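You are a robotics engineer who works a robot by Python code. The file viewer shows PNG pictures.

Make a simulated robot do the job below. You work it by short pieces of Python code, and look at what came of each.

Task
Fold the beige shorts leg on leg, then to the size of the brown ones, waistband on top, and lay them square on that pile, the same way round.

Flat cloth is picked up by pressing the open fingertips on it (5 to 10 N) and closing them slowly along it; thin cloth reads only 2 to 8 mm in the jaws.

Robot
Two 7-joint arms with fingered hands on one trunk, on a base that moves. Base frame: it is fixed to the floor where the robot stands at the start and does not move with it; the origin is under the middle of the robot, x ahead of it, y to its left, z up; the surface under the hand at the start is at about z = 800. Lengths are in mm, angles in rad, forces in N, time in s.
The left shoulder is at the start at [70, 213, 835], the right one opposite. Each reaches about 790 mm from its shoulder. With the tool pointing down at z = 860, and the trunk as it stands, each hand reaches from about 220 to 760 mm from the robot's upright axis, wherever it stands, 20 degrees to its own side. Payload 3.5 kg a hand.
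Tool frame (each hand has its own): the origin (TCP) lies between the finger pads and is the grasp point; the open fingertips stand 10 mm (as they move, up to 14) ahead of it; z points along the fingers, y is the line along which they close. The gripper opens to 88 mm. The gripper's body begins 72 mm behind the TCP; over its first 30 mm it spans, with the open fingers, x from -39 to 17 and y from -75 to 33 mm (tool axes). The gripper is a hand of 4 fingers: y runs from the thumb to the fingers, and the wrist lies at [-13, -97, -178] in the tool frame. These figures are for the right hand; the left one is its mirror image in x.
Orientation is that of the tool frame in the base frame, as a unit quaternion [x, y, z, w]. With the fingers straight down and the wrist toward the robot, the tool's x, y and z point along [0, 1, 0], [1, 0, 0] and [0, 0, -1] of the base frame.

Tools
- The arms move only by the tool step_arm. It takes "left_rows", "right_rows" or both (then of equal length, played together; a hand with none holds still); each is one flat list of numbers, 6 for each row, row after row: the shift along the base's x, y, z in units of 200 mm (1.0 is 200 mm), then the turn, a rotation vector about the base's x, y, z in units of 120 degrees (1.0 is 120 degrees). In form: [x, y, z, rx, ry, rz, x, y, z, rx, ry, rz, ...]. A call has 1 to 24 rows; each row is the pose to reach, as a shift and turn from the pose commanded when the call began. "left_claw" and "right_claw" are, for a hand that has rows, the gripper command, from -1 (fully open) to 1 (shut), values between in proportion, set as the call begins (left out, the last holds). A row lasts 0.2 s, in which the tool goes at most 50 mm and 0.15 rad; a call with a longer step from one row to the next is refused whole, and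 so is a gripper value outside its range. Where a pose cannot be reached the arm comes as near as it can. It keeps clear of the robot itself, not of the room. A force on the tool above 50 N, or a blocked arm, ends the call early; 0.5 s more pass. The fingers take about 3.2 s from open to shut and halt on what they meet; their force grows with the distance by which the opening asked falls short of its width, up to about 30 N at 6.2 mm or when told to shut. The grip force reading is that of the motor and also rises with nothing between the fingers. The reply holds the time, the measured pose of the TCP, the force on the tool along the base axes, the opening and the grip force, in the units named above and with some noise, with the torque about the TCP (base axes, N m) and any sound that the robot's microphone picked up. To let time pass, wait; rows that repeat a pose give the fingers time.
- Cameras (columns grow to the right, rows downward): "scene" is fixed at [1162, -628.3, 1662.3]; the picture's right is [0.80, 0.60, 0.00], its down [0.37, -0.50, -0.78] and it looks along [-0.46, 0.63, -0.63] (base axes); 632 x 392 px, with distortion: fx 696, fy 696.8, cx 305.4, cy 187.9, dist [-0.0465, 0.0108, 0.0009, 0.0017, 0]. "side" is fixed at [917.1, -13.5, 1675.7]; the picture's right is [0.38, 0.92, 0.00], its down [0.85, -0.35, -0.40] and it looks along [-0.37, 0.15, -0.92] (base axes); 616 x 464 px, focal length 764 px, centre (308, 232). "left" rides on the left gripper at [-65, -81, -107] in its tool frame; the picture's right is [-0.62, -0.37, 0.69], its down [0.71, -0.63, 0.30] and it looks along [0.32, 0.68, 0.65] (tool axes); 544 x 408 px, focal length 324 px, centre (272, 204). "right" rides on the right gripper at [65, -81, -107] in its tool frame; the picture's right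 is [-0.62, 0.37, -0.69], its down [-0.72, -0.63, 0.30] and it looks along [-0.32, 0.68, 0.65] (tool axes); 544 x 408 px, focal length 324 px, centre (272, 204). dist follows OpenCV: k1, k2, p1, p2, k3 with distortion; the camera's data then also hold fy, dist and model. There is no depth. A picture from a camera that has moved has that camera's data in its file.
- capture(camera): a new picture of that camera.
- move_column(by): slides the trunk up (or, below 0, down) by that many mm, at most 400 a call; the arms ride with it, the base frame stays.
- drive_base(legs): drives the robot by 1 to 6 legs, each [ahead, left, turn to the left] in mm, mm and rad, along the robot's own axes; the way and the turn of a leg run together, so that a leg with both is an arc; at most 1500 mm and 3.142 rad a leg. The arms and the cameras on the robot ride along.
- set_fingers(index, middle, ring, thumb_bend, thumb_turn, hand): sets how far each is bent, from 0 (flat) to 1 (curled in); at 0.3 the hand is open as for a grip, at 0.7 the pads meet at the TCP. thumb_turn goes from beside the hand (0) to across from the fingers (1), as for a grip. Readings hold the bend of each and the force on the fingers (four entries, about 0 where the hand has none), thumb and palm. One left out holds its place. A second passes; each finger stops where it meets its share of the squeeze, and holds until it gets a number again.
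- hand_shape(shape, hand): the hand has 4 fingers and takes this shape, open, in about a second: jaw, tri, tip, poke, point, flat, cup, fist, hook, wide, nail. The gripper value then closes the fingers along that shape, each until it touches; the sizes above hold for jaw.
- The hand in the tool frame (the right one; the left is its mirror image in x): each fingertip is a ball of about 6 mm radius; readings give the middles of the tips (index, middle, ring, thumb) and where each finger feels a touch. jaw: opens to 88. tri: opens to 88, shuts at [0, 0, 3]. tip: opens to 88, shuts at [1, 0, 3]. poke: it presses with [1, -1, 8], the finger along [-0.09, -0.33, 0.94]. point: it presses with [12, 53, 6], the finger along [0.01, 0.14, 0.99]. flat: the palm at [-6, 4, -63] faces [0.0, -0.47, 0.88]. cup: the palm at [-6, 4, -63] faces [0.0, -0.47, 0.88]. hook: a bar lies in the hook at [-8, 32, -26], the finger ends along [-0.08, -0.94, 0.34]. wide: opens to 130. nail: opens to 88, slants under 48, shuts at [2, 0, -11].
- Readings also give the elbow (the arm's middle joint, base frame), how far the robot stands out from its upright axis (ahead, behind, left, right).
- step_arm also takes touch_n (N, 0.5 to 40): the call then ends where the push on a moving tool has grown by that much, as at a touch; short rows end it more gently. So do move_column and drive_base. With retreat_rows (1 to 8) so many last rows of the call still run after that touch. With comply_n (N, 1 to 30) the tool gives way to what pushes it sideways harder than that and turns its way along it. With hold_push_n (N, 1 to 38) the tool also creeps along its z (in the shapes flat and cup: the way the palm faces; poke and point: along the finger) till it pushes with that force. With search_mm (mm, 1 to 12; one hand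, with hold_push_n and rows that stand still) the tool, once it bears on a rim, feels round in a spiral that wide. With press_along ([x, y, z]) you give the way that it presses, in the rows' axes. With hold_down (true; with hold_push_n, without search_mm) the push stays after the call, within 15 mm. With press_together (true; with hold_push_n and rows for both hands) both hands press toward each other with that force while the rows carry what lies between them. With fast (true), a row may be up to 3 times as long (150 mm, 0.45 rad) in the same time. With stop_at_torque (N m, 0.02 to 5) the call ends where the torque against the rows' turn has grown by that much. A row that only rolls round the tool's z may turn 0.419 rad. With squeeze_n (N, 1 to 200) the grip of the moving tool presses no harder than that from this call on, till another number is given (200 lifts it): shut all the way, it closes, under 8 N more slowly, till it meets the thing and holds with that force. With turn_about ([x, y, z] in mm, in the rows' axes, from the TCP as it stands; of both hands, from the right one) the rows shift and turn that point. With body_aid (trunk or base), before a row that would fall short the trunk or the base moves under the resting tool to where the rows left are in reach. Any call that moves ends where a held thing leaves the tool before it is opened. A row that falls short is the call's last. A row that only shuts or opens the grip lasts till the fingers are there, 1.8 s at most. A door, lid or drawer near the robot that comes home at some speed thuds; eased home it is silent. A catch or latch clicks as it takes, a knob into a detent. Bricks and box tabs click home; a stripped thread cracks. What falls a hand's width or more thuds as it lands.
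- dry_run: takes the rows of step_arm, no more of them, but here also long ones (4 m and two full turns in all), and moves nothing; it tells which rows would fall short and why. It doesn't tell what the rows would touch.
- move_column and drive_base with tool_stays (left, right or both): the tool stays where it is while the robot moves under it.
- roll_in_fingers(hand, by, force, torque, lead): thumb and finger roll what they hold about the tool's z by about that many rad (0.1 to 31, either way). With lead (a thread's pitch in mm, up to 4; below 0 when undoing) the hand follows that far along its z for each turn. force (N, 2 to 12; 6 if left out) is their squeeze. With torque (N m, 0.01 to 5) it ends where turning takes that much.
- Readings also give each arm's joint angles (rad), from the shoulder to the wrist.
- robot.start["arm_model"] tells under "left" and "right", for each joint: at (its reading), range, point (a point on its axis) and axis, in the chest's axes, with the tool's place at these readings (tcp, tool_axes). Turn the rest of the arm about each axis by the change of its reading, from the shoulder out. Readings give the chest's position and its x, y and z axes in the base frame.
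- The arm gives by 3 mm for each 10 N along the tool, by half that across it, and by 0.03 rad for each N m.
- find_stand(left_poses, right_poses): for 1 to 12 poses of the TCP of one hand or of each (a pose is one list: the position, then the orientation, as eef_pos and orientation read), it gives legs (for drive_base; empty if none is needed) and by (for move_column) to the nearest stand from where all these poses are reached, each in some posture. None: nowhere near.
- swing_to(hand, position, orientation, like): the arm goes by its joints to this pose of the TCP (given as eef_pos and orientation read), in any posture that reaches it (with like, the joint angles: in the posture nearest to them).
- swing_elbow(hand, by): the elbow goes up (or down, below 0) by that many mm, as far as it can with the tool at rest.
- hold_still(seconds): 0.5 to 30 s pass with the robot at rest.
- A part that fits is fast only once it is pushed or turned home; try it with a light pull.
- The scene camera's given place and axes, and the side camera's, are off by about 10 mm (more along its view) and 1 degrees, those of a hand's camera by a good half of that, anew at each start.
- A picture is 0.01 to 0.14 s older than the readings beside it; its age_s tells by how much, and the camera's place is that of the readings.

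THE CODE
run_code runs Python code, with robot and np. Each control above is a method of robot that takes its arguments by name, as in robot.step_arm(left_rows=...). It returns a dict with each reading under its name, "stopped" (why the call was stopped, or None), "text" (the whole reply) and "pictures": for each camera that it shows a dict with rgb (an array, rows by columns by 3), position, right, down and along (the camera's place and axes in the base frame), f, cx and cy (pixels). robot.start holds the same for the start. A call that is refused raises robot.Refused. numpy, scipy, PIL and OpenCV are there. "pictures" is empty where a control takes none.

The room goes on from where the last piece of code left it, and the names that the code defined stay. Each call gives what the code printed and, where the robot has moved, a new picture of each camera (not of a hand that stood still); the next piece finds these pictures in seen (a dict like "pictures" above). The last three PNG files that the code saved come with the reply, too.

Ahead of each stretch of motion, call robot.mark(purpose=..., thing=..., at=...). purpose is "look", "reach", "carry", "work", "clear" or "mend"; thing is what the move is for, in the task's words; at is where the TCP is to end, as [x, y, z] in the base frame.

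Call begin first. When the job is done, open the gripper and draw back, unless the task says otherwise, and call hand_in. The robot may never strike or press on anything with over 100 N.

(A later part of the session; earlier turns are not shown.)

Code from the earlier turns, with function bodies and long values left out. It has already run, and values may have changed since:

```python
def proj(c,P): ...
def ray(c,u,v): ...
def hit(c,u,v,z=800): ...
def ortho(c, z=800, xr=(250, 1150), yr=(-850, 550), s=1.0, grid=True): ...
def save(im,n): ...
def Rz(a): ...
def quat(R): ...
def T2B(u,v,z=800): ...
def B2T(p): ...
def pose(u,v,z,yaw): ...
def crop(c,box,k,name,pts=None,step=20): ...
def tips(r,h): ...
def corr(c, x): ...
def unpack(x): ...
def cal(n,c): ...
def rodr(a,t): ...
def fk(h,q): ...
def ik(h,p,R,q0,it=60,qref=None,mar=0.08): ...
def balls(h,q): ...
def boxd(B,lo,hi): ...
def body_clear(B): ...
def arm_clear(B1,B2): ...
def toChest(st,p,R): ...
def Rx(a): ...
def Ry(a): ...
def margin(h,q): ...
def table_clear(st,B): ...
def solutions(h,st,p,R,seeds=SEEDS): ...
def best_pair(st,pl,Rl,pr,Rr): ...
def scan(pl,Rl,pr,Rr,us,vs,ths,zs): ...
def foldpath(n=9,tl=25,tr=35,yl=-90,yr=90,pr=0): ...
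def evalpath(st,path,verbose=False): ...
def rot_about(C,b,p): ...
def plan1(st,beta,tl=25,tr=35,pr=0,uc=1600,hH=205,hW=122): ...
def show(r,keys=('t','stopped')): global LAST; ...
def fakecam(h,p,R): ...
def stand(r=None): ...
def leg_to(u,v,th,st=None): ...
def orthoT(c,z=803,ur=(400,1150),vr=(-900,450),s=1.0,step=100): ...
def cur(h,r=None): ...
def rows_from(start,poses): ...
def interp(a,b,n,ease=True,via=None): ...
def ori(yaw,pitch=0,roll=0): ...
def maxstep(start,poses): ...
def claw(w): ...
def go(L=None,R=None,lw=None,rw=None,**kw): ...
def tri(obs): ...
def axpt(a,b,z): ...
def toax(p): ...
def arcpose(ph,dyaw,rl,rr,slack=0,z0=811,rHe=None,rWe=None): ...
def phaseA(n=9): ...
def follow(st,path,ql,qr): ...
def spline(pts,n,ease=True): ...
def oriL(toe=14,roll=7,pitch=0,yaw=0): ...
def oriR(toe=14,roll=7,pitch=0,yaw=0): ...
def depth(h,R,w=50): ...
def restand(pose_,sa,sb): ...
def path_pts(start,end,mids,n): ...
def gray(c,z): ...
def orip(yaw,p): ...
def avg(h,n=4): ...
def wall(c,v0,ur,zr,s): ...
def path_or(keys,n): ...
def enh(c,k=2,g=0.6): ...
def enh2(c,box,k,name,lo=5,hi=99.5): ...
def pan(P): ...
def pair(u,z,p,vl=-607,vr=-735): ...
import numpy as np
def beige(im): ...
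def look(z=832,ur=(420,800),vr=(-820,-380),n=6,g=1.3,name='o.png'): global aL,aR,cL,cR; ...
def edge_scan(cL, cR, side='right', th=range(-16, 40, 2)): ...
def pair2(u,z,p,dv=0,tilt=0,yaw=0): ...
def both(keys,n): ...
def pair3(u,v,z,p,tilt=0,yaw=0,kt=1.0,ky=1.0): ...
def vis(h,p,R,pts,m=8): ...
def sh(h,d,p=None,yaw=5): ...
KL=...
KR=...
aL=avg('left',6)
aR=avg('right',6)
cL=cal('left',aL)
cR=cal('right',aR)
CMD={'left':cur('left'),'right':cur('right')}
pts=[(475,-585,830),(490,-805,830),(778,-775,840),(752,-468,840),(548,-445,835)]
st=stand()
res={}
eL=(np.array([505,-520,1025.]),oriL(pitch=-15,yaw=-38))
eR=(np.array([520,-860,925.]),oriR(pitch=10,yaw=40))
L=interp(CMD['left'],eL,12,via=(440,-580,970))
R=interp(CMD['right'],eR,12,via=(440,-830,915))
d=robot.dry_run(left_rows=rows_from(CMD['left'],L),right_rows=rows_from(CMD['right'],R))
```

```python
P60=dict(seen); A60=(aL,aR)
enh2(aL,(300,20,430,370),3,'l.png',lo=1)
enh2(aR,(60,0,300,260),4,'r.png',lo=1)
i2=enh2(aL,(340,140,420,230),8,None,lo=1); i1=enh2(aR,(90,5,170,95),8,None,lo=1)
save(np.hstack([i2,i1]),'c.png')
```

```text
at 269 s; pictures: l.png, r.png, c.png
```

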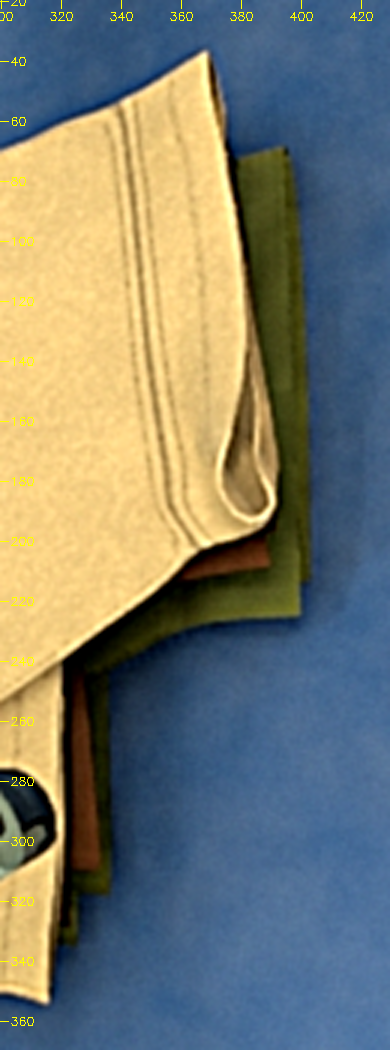

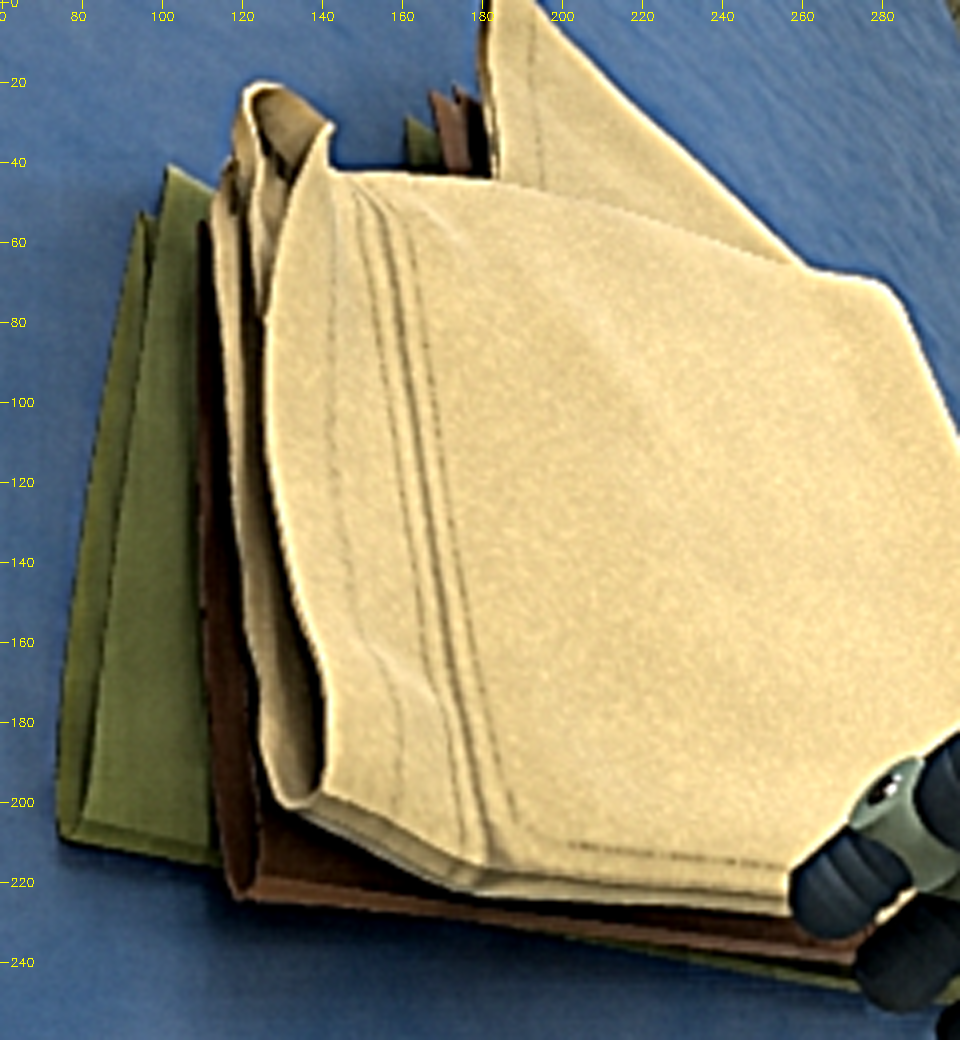

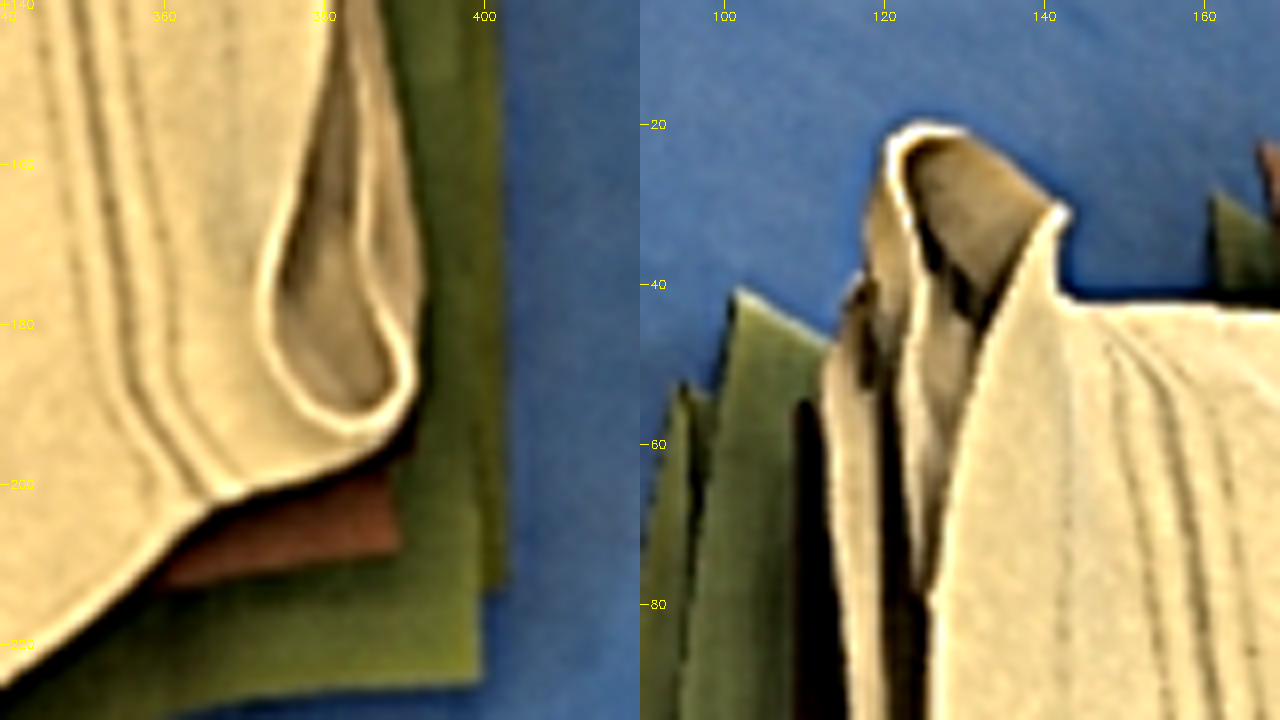

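```python
for nm,a,b in(('green L',(399.5,225),(102,41)),('green R',(395,68.5),(80,206)),('loop top',(373.5,178),(142,31)),('loop left',(386,192),(125,21)),('band R',(369,37),(140,198)),('seam R',(340,54),(181,216)),('hem L',(316,353.5),(186,-8)),('brown hem',(333,309),(167,22)),('green hem',(336,317),(161,29))):
    print(nm,tri([(cL,a),(cR,b)]))
print('brown L',[B2T(hit(cL,389,208,z)).round(1).tolist() for z in(820,824,828)])
print('brown R',[B2T(hit(cR,121,224,z)).round(1).tolist() for z in(815,820,824)])
print('brown R far',[B2T(hit(cR,270,240,z)).round(1).tolist() for z in(815,820,824)])
print('green R',[B2T(hit(cR,78,210,z)).round(1).tolist() for z in(802,806,810)])
print('green R far',[B2T(hit(cR,272,246,z)).round(1).tolist() for z in(802,806,810)])
print('beige R',[B2T(hit(cR,178,222,z)).round(1).tolist() for z in(830,835,840)],[B2T(hit(cR,255,228,z)).round(1).tolist() for z in(830,835,840)])
print('fold L',[B2T(hit(cR,283,72,z)).round(1).tolist() for z in(845,850,855,860)])
print('fold R',[B2T(hit(cL,193,113,z)).round(1).tolist() for z in(845,850,855,860)])
```

```text
green L (array([ 481. , -583.3,  805.9]), [0.2, 0.2])
green R (array([ 477.9, -777.3,  806.3]), [0.1, 0.2])
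loop top (array([ 496.1, -618.9,  858.1]), [0.1, 0.1])
loop left (array([ 485.2, -605.9,  850.5]), [1.1, 1.3])
band R (array([ 498. , -791.7,  852.7]), [0.5, 1.0])
seam R (array([ 534.6, -790. ,  841.8]), [0.7, 1.2])
hem L (array([ 557.1, -454.1,  848. ]), [3.0, 2.3])
brown hem (array([ 548. , -494.2,  819.1]), [0.3, 0.3])
green hem (array([ 549.7, -485.8,  802.5]), [0.1, 0.1])
brown L [[488.6, -598.6, 820.0], [488.0, -597.4, 824.0], [487.4, -596.3, 828.0]]
brown R [[502.3, -790.2, 815.0], [500.1, -793.3, 820.0], [498.4, -795.7, 824.0]]
brown R far [[659.4, -774.2, 815.0], [653.4, -777.6, 820.0], [648.6, -780.3, 824.0]]
green R [[478.1, -778.1, 802.0], [476.9, -780.5, 806.0], [475.7, -783.0, 810.0]]
green R far [[676.2, -772.5, 802.0], [671.4, -775.1, 806.0], [666.6, -777.7, 810.0]]
beige R [[538.7, -787.9, 830.0], [535.4, -791.2, 835.0], [532.1, -794.5, 840.0]] [[623.1, -774.9, 830.0], [617.6, -778.6, 835.0], [612.0, -782.2, 840.0]]
fold L [[752.0, -454.4, 845.0], [742.3, -467.6, 850.0], [732.5, -480.8, 855.0], [722.8, -494.1, 860.0]]
fold R [[761.0, -760.5, 845.0], [755.9, -756.4, 850.0], [750.7, -752.3, 855.0], [745.6, -748.2, 860.0]]
at 269 s; pictures: none, as the robot has not moved
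```

```python
for z in(700,760,800): print('other table',B2T(hit(cL,115,38,z)).round(),B2T(hit(cL,210,0,z)).round())
print('table end',B2T(hit(cL,330,0,800)).round(),B2T(hit(cL,98,95,800)).round())
st=stand(); ql0=np.array(LAST['left_joint angles']); qr0=np.array(LAST['right_joint angles'])
for yaw in(65,75,90):
    Rn=oriR(toe=0,pitch=40,yaw=yaw); print(yaw,depth('right',Rn,0).tolist())
    path=interp(CMD['right'],(np.array([522,-822,818.]),Rn),8,via=(522,-850,840))+[(np.array([514,-788,818.]),Rn)]
    follow(st,[(CMD['left'],p) for p in path[3::2]+path[-1:]],ql0,qr0)
    d=robot.dry_run(right_rows=rows_from(CMD['right'],path)); print(d['text'].split('\n')[0][:200])
```

```text
other table [ 1279. -1224.   700.] [  910. -1196.   700.]
other table [ 1169. -1130.   760.] [  848. -1106.   760.]
other table [ 1096. -1068.   800.] [  807. -1046.   800.]
table end [ 564. -930.  800.] [1108. -915.  800.]
65 [[-2.0, 7.9, 1.9], [11.0, 2.6, 0.9], [23.4, -3.8, 1.7], [-1.5, -2.5, -5.8]]
0 0 [151. 208. 307.  87. 312.] [ 2.06  0.4   1.18  1.03  1.23 -0.76 -1.7 ] [ 1.76  0.92  0.77  1.56 -0.18 -0.44 -1.55]
0 0 [151. 208. 307.  42. 319.] [ 2.06  0.4   1.18  1.03  1.23 -0.76 -1.7 ] [ 1.53  0.88  0.85  1.42 -0.41 -0.54 -1.57]
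0 0 [151. 206. 307.  16. 320.] [ 2.06  0.4   1.18  1.03  1.23 -0.76 -1.7 ] [ 1.38  0.83  0.94  1.29 -0.56 -0.63 -1.55]
0 0 [151. 205. 307.  19. 290.] [ 2.06  0.4   1.18  1.03  1.23 -0.76 -1.7 ] [ 1.4   0.79  0.92  1.37 -0.54 -0.53 -1.58]
every row is in reach
75 [[-3.4, 7.4, 1.9], [10.4, 4.5, 0.9], [23.7, 0.3, 1.7], [-1.1, -2.8, -5.8]]
0 0 [151. 208. 307.  86. 312.] [ 2.06  0.4   1.18  1.03  1.23 -0.76 -1.7 ] [ 1.73  0.88  0.78  1.48 -0.19 -0.57 -1.56]
0 0 [151. 207. 307.  40. 318.] [ 2.06  0.4   1.18  1.03  1.23 -0.76 -1.7 ] [ 1.49  0.82  0.9   1.27 -0.41 -0.75 -1.56]
0 0 [151. 198. 307.  13. 319.] [ 2.06  0.4   1.18  1.03  1.23 -0.76 -1.7 ] [ 1.31  0.75  1.04  1.08 -0.54 -0.91 -1.53]
0 0 [151. 196. 307.  13. 289.] [ 2.06  0.4   1.18  1.03  1.23 -0.76 -1.7 ] [ 1.35  0.72  0.99  1.18 -0.52 -0.8  -1.56]
every row is in reach
90 [[-5.2, 6.3, 1.9], [8.9, 7.0, 0.9], [22.8, 6.4, 1.7], [-0.3, -2.9, -5.8]]
0 0 [151. 208. 307.  86. 312.] [ 2.06  0.4   1.18  1.03  1.23 -0.76 -1.7 ] [ 1.69  0.83  0.81  1.34 -0.2  -0.76 -1.57]
0 0 [151. 196. 307.  40. 317.] [ 2.06  0.4   1.18  1.03  1.23 -0.76 -1.7 ] [ 1.4   0.71  1.    1.   -0.39 -1.08 -1.56]
0 0 [151. 171. 307.  13. 317.] [ 2.06  0.4   1.18  1.03  1.23 -0.76 -1.7 ] [ 1.2   0.55  1.24  0.64 -0.43 -1.4  -1.58]
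0 0 [151. 173. 307.  13. 287.] [ 2.06  0.4   1.18  1.03  1.23 -0.76 -1.7 ] [ 1.24  0.55  1.15  0.78 -0.5  -1.25 -1.54]
every row is in reach
at 269 s; pictures: scene, side
```

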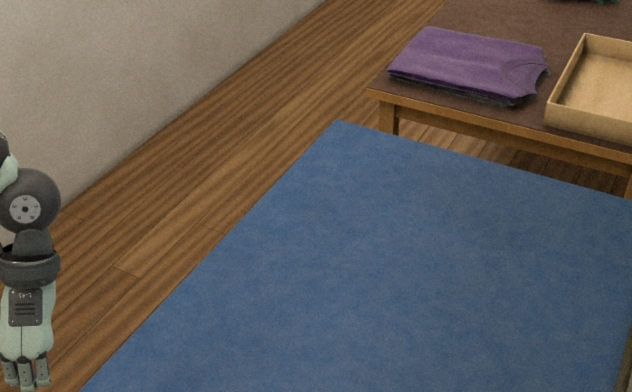

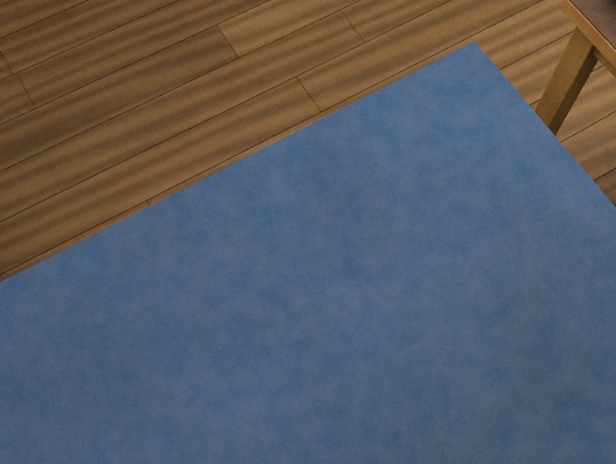

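```python
Rn=oriR(toe=0,pitch=37,yaw=65)
R=interp(CMD['right'],(np.array([522,-822,819.]),Rn),9,via=(522,-850,845))
d=robot.dry_run(right_rows=rows_from(CMD['right'],R)); assert 'every row' in d['text'],d['text']
robot.mark(purpose='mend',thing='brown shorts',at=T2B(*R[-1][0]).tolist())
r=go(None,R,rw=2)
print([B2T(t).round(1) for t in tips(LAST,'right')])
aR=avg('right',6); cR=cal('right',aR); crop(enh(aR),(0,0,544,408),2,'aR.png',step=20)
```

```text
t 271.4 stopped None
left T [ 505.5 -520.5 1025.4] F [-0.3, -0.4, 0.0] w 27.0 g 0.0 q [ 2.07  0.42  1.19  1.06  1.23 -0.75 -1.68]
right T [ 522.1 -822.2  818.6] F [-0.2, -0.1, 0.2] w 2.2 g 0.1 q [ 1.44  0.85  0.92  1.36 -0.44 -0.6  -1.6 ]
chest T [ -38.6 -705.1 1117. ] head 3.8 [58.9, -703.6, 0.212]
["right joints allow a turn about the tool's z of: [3.491, -2.618]"]
[array([ 519.3, -813.5,  820.9]), array([ 533.3, -818.7,  820.1]), array([ 546.2, -823.7,  820.7]), array([ 519.8, -826.5,  813. ])]
at 271 s; pictures: scene, right, side, aR.png
```

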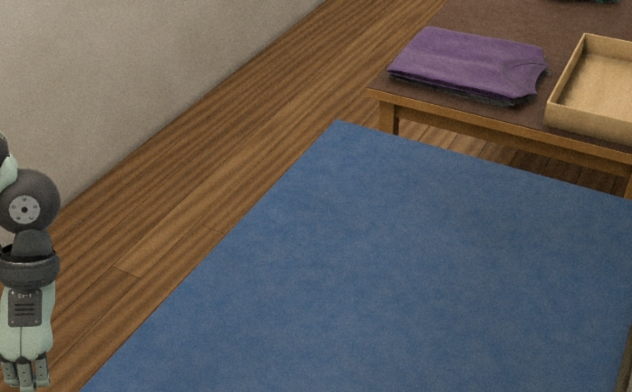

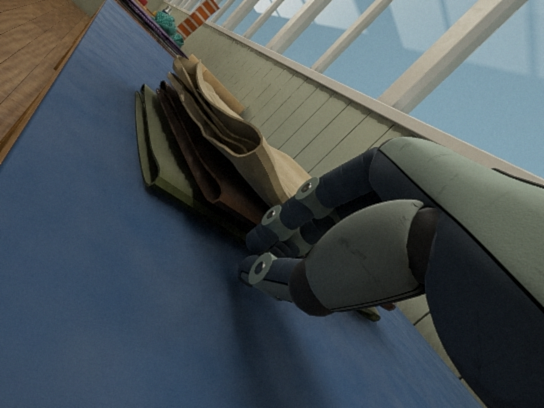

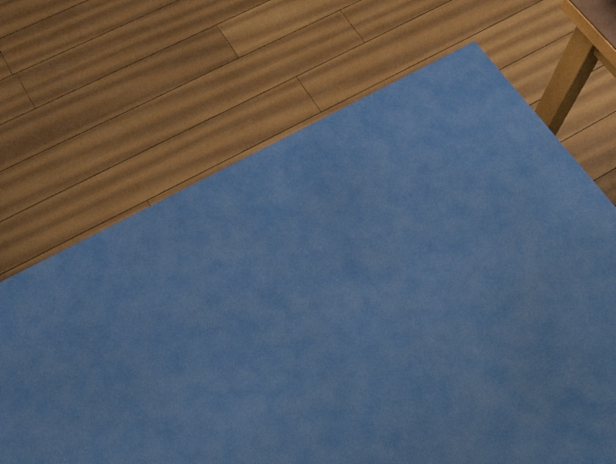

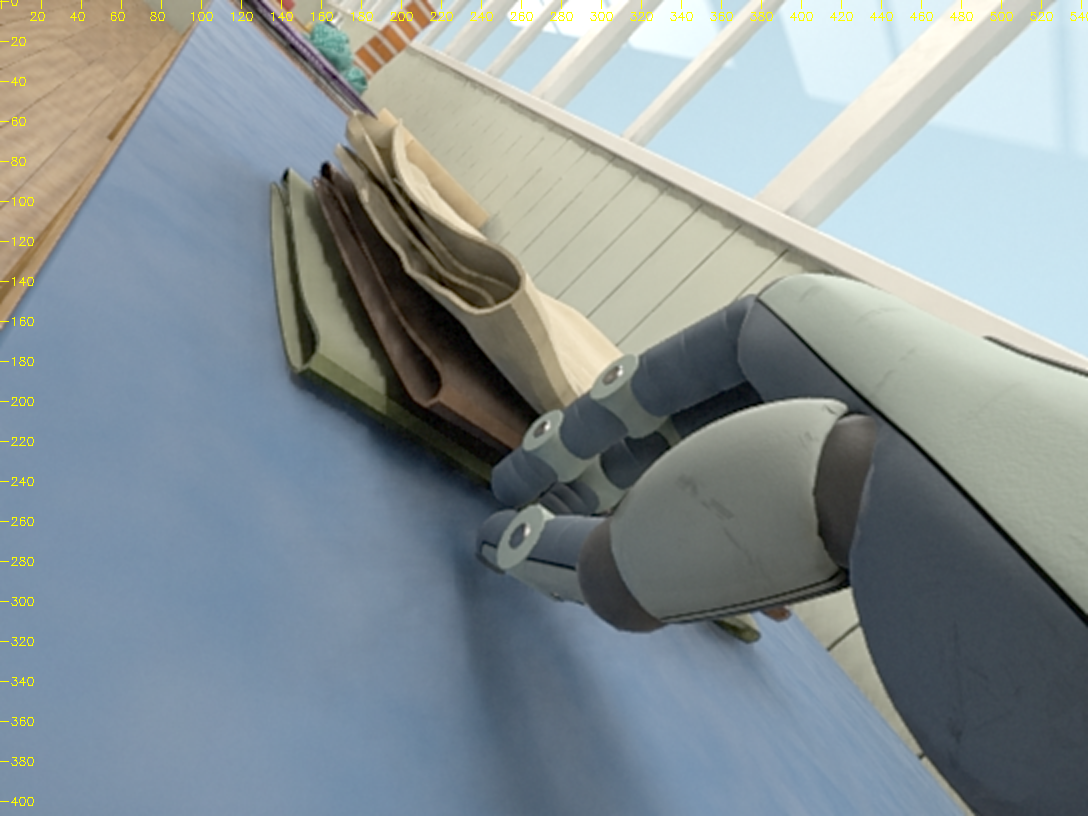

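```python
P61=dict(seen)
a=CMD['right'][0]
R=[(a+np.array(d_),Rn) for d_ in([2,6,0],[3,12,0],[1,17,0],[-2,22,0],[-5,27,0],[-7,31,0])]
robot.mark(purpose='mend',thing='brown shorts',at=T2B(*R[-1][0]).tolist())
r=go(None,R,touch_n=8.0)
look(z=824,ur=(440,820),vr=(-850,-410))
crop(enh(aR),(100,40,400,340),2.5,'aR.png',step=20)
enh2(aL,(300,20,430,370),3,'l.png',lo=1)
```

```text
t 273.2 stopped None
left T [ 505.4 -520.8 1025.5] F [-0.4, -0.2, 0.1] w 27.0 g 0.2 q [ 2.07  0.42  1.19  1.06  1.23 -0.75 -1.68]
right T [ 514.8 -791.9  818.7] F [-0.6, -2.7, 0.0] w 2.9 g 0.1 q [ 1.46  0.82  0.91  1.43 -0.43 -0.5  -1.61]
chest T [ -38.8 -705.5 1117. ] head 3.8 [58.9, -703.6, 0.212]
["right joints allow a turn about the tool's z of: [5.585, -2.443]"]
at 273 s; pictures: scene, right, side, o.png, aR.png, l.png
```

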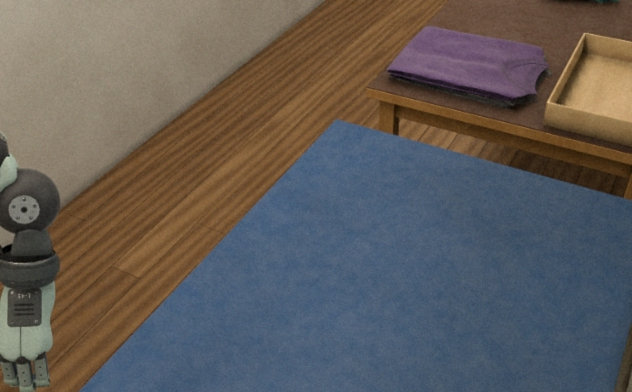

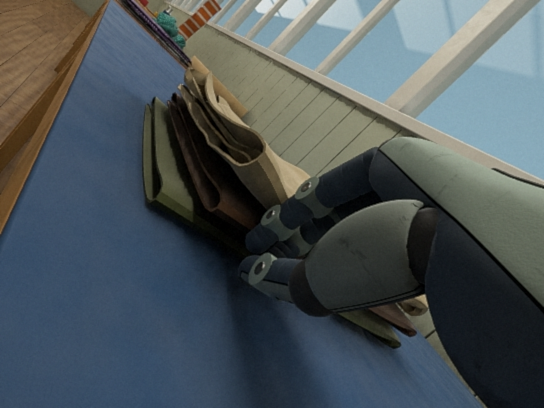

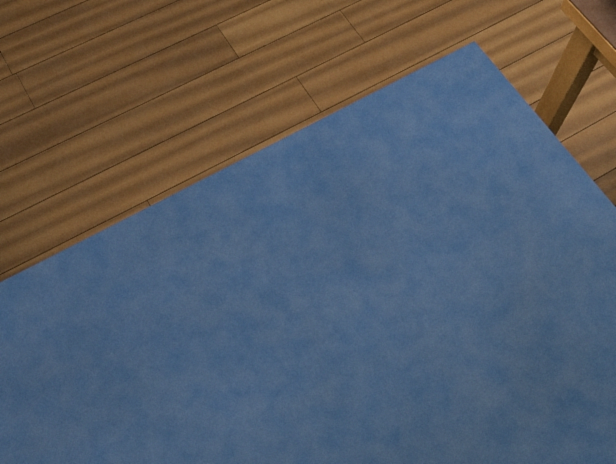

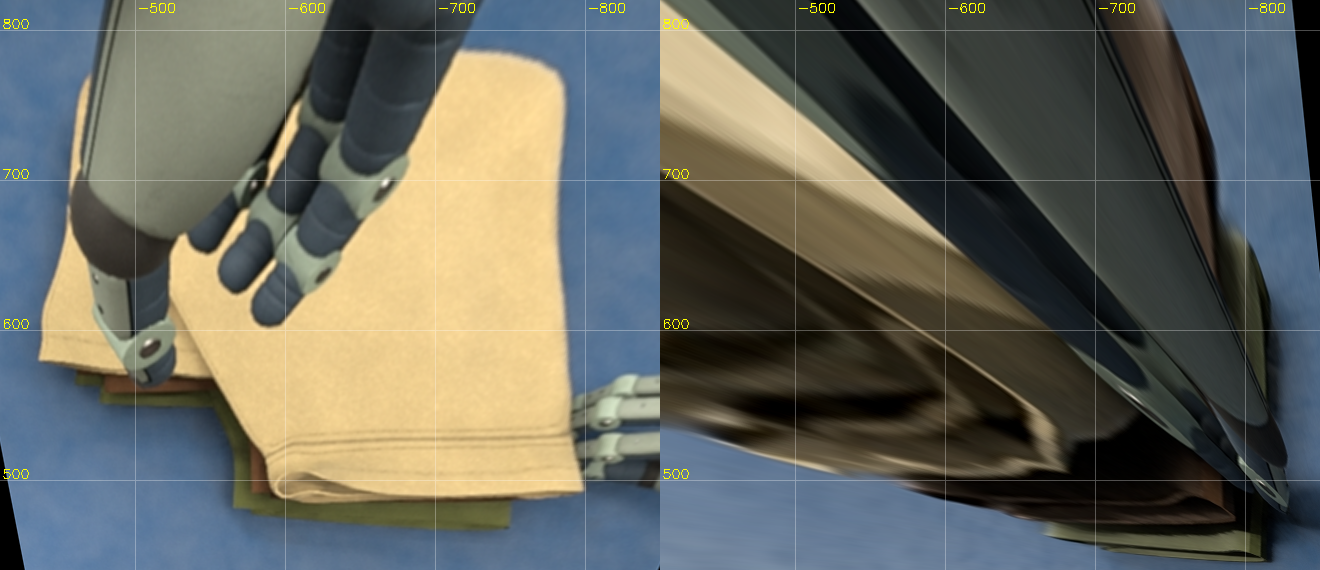

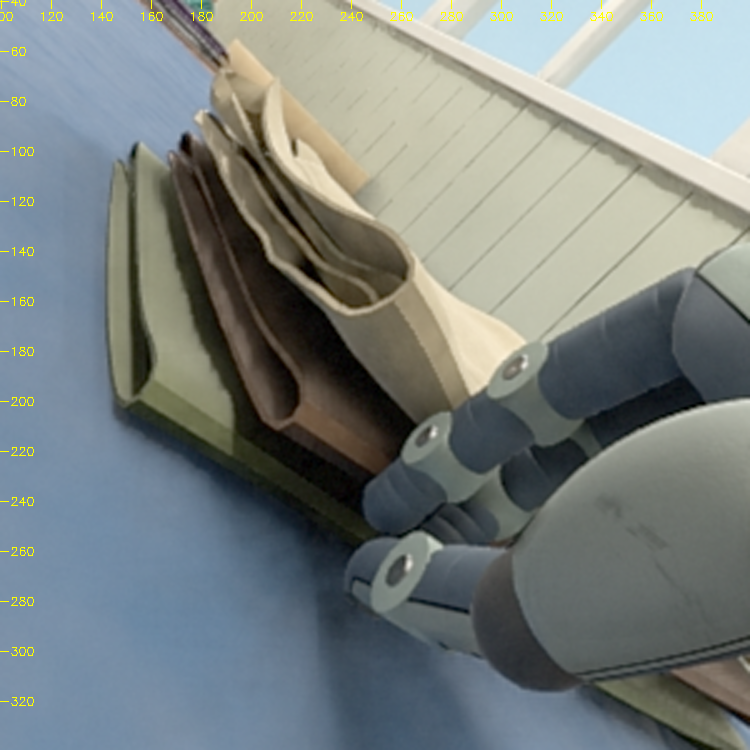

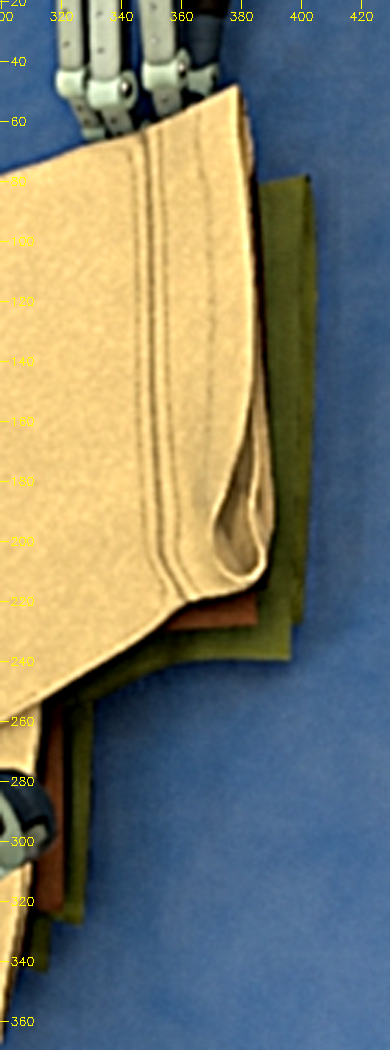

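```python
P62=dict(seen)
CMD['right']=cur('right')
e=(np.array([520,-850,1030.]),oriR(pitch=-15,yaw=38))
R=path_or([CMD['right'],(np.array([516,-825,824.]),Rn),(np.array([518,-858,880.]),oriR(toe=4,pitch=22,yaw=58)),e],13)
d=robot.dry_run(right_rows=rows_from(CMD['right'],R)); assert 'every row' in d['text'],d['text']
robot.mark(purpose='clear',thing='brown shorts',at=T2B(*R[-1][0]).tolist())
r=go(None,R,rw=44)
look(z=845,ur=(440,820),vr=(-850,-410))
enh2(aL,(170,20,430,400),2.6,'l.png',lo=1); enh2(aR,(100,0,380,400),2.6,'r.png',lo=1)
```

```text
t 277.0 stopped None
left T [ 505.5 -520.  1025.3] F [-0.5, -0.4, -0.1] w 27.0 g 0.1 q [ 2.07  0.42  1.19  1.06  1.23 -0.75 -1.68]
right T [ 519.9 -848.8 1029.5] F [0.1, -0.2, 0.2] w 43.2 g 0.1 q [ 2.35  0.48  0.67  1.36  0.62 -0.87 -1.17]
chest T [ -38.5 -704.7 1117.4] head 3.8 [58.9, -703.6, 0.212]
["right joints allow a turn about the tool's z of: [1.92, -0.873]"]
at 277 s; pictures: scene, right, side, o.png, l.png, r.png
```

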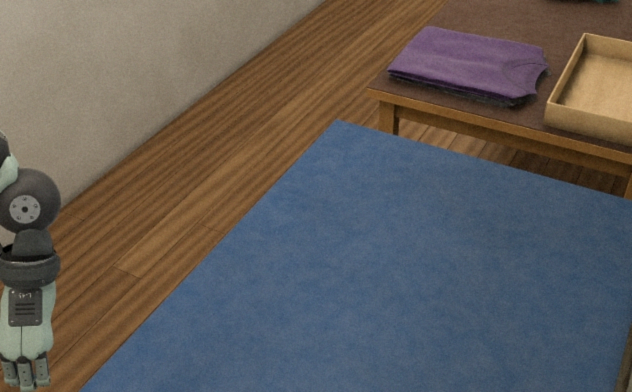

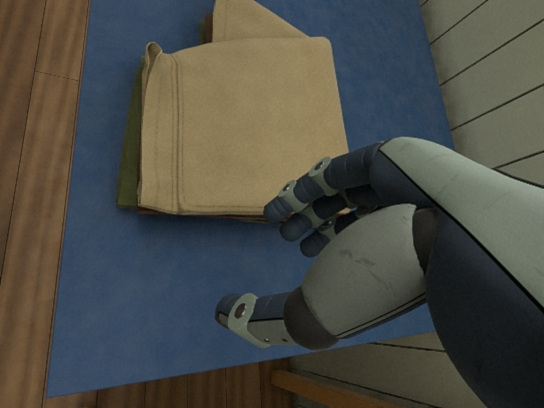

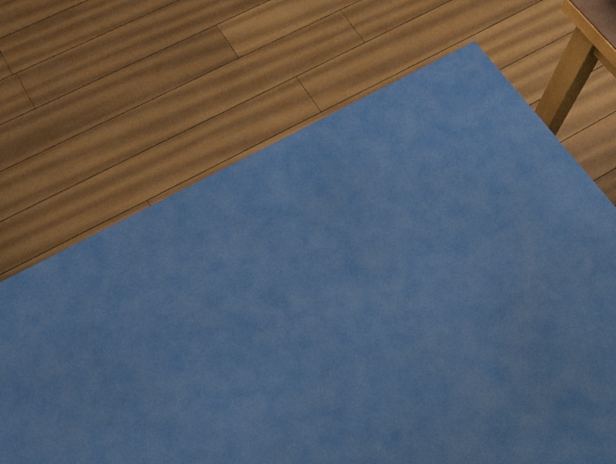

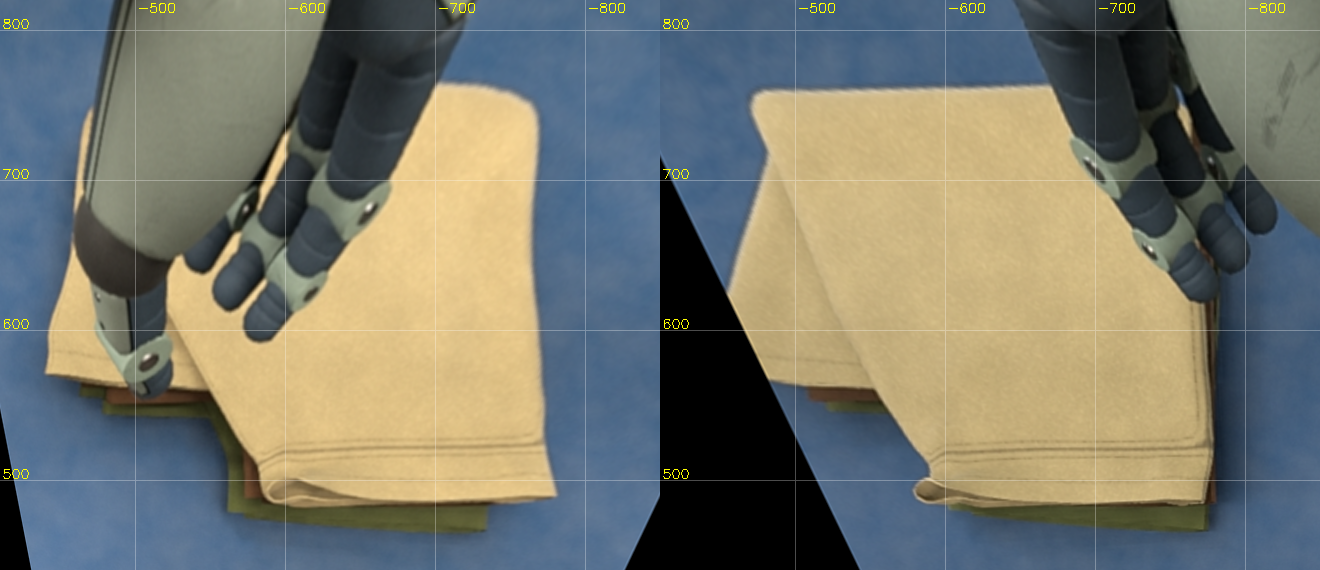

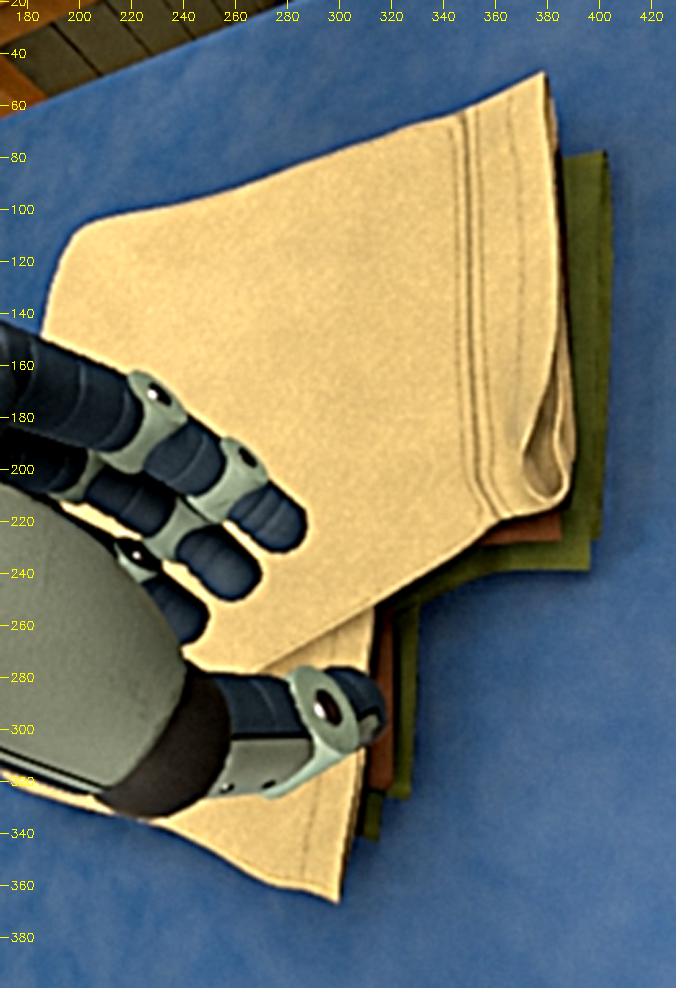

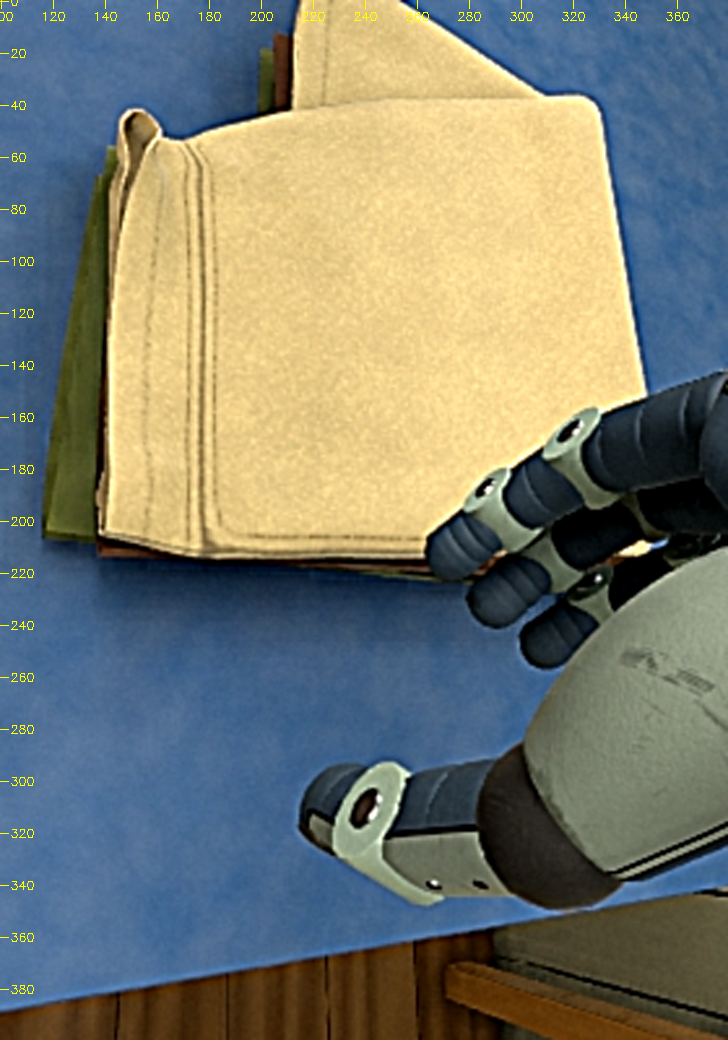

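```python
P63=dict(seen)
for nm,a,b in(('band R',(379,47),(139.5,204)),('green R',(402,78),(118,206)),('green L',(396,239),(140,56)),('brown hem',(320,323),(205,13)),('loop',(372,198),(161,50))):
    print(nm,tri([(cL,a),(cR,b)]))
print('brown R',B2T(hit(cR,137,213,822)).round(),'brown L',B2T(hit(cL,385,228,823)).round(),'fold L',B2T(hit(cR,328,40,850)).round(),'fold mid',B2T(hit(cR,346,140,850)).round(),'hem L',B2T(hit(cL,299,366,840)).round())
CMD={'left':cur('left'),'right':cur('right')}
eL=(np.array([425,-500,1055.]),oriL(pitch=-10,yaw=-20)); eR=(np.array([440,-865,1055.]),oriR(pitch=-10,yaw=22))
L=interp(CMD['left'],eL,8); R=interp(CMD['right'],eR,8)
d=robot.dry_run(left_rows=rows_from(CMD['left'],L),right_rows=rows_from(CMD['right'],R)); assert 'every row' in d['text'],d['text']
robot.mark(purpose='clear',thing='beige shorts',at=T2B(*L[-1][0]).tolist())
r=go(L,R,lw=88,rw=88)
look(z=845,ur=(440,820),vr=(-850,-410))
```

```text
band R (array([ 486.5, -773.5,  853.3]), [1.0, 1.2])
green R (array([ 470.4, -762.6,  804.6]), [0.1, 0.2])
green L (array([ 483.9, -568.9,  804.1]), [0.8, 0.7])
brown hem (array([ 561.9, -479.1,  817. ]), [0.1, 0.1])
loop (array([ 498.3, -598.8,  857.9]), [0.8, 0.7])
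brown R [ 487. -774.  822.] brown L [ 492. -577.  823.] fold L [ 751. -480.  850.] fold mid [ 758. -655.  850.] hem L [ 574. -439.  840.]
t 279.5 stopped None
left T [ 424.4 -500.1 1055.8] F [-0.2, -0.2, 0.0] w 85.3 g 0.1 q [ 2.19  0.86  1.39  1.77  1.21 -0.43 -1.09]
right T [ 439.5 -865.5 1055.3] F [-0.1, -0.1, 0.2] w 87.8 g 0.1 q [ 2.62  0.79  0.76  1.89  0.79 -0.53 -0.87]
chest T [ -39.5 -704.7 1117.5] head 3.8 [58.9, -703.6, 0.212]
["left joints allow a turn about the tool's z of: [2.094, -2.094]", "right joints allow a turn about the tool's z of: [2.094, -2.269]"]
at 280 s; pictures: scene, right, left, side, o.png
```

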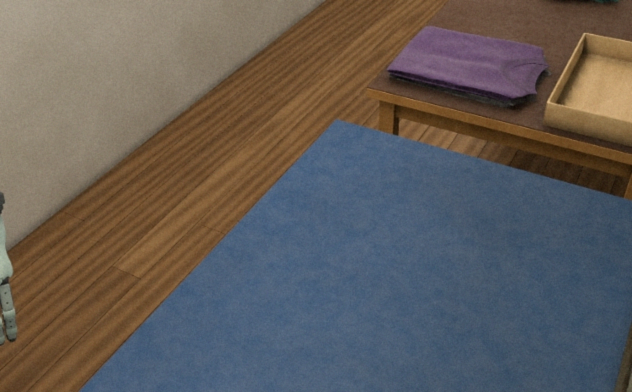

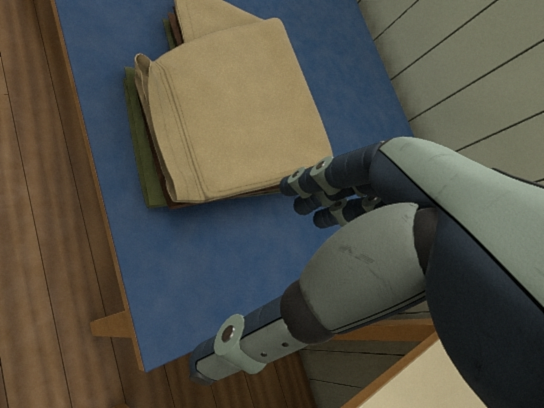

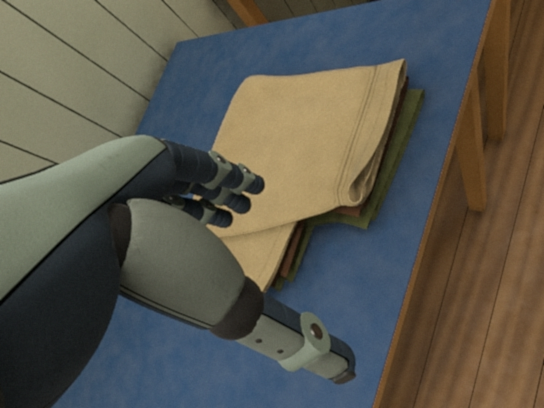

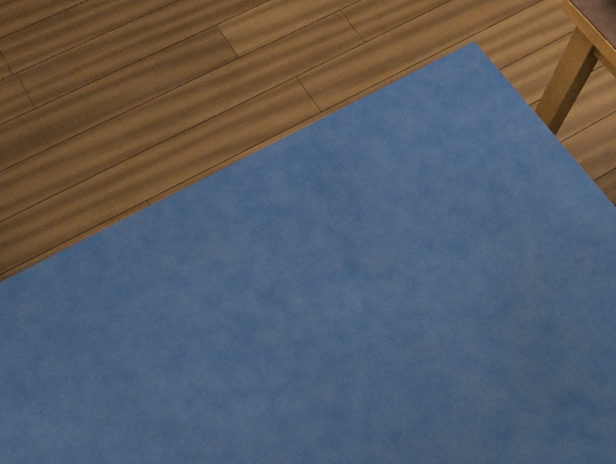

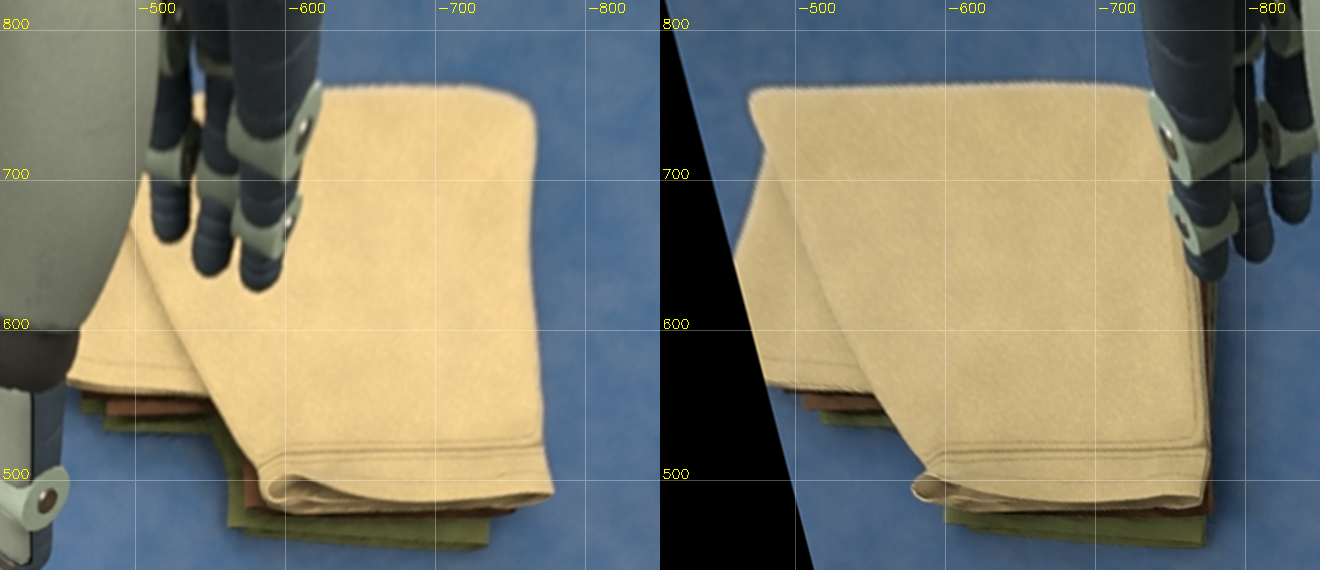

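Request:
hand_in()

```text
Handed in.
```

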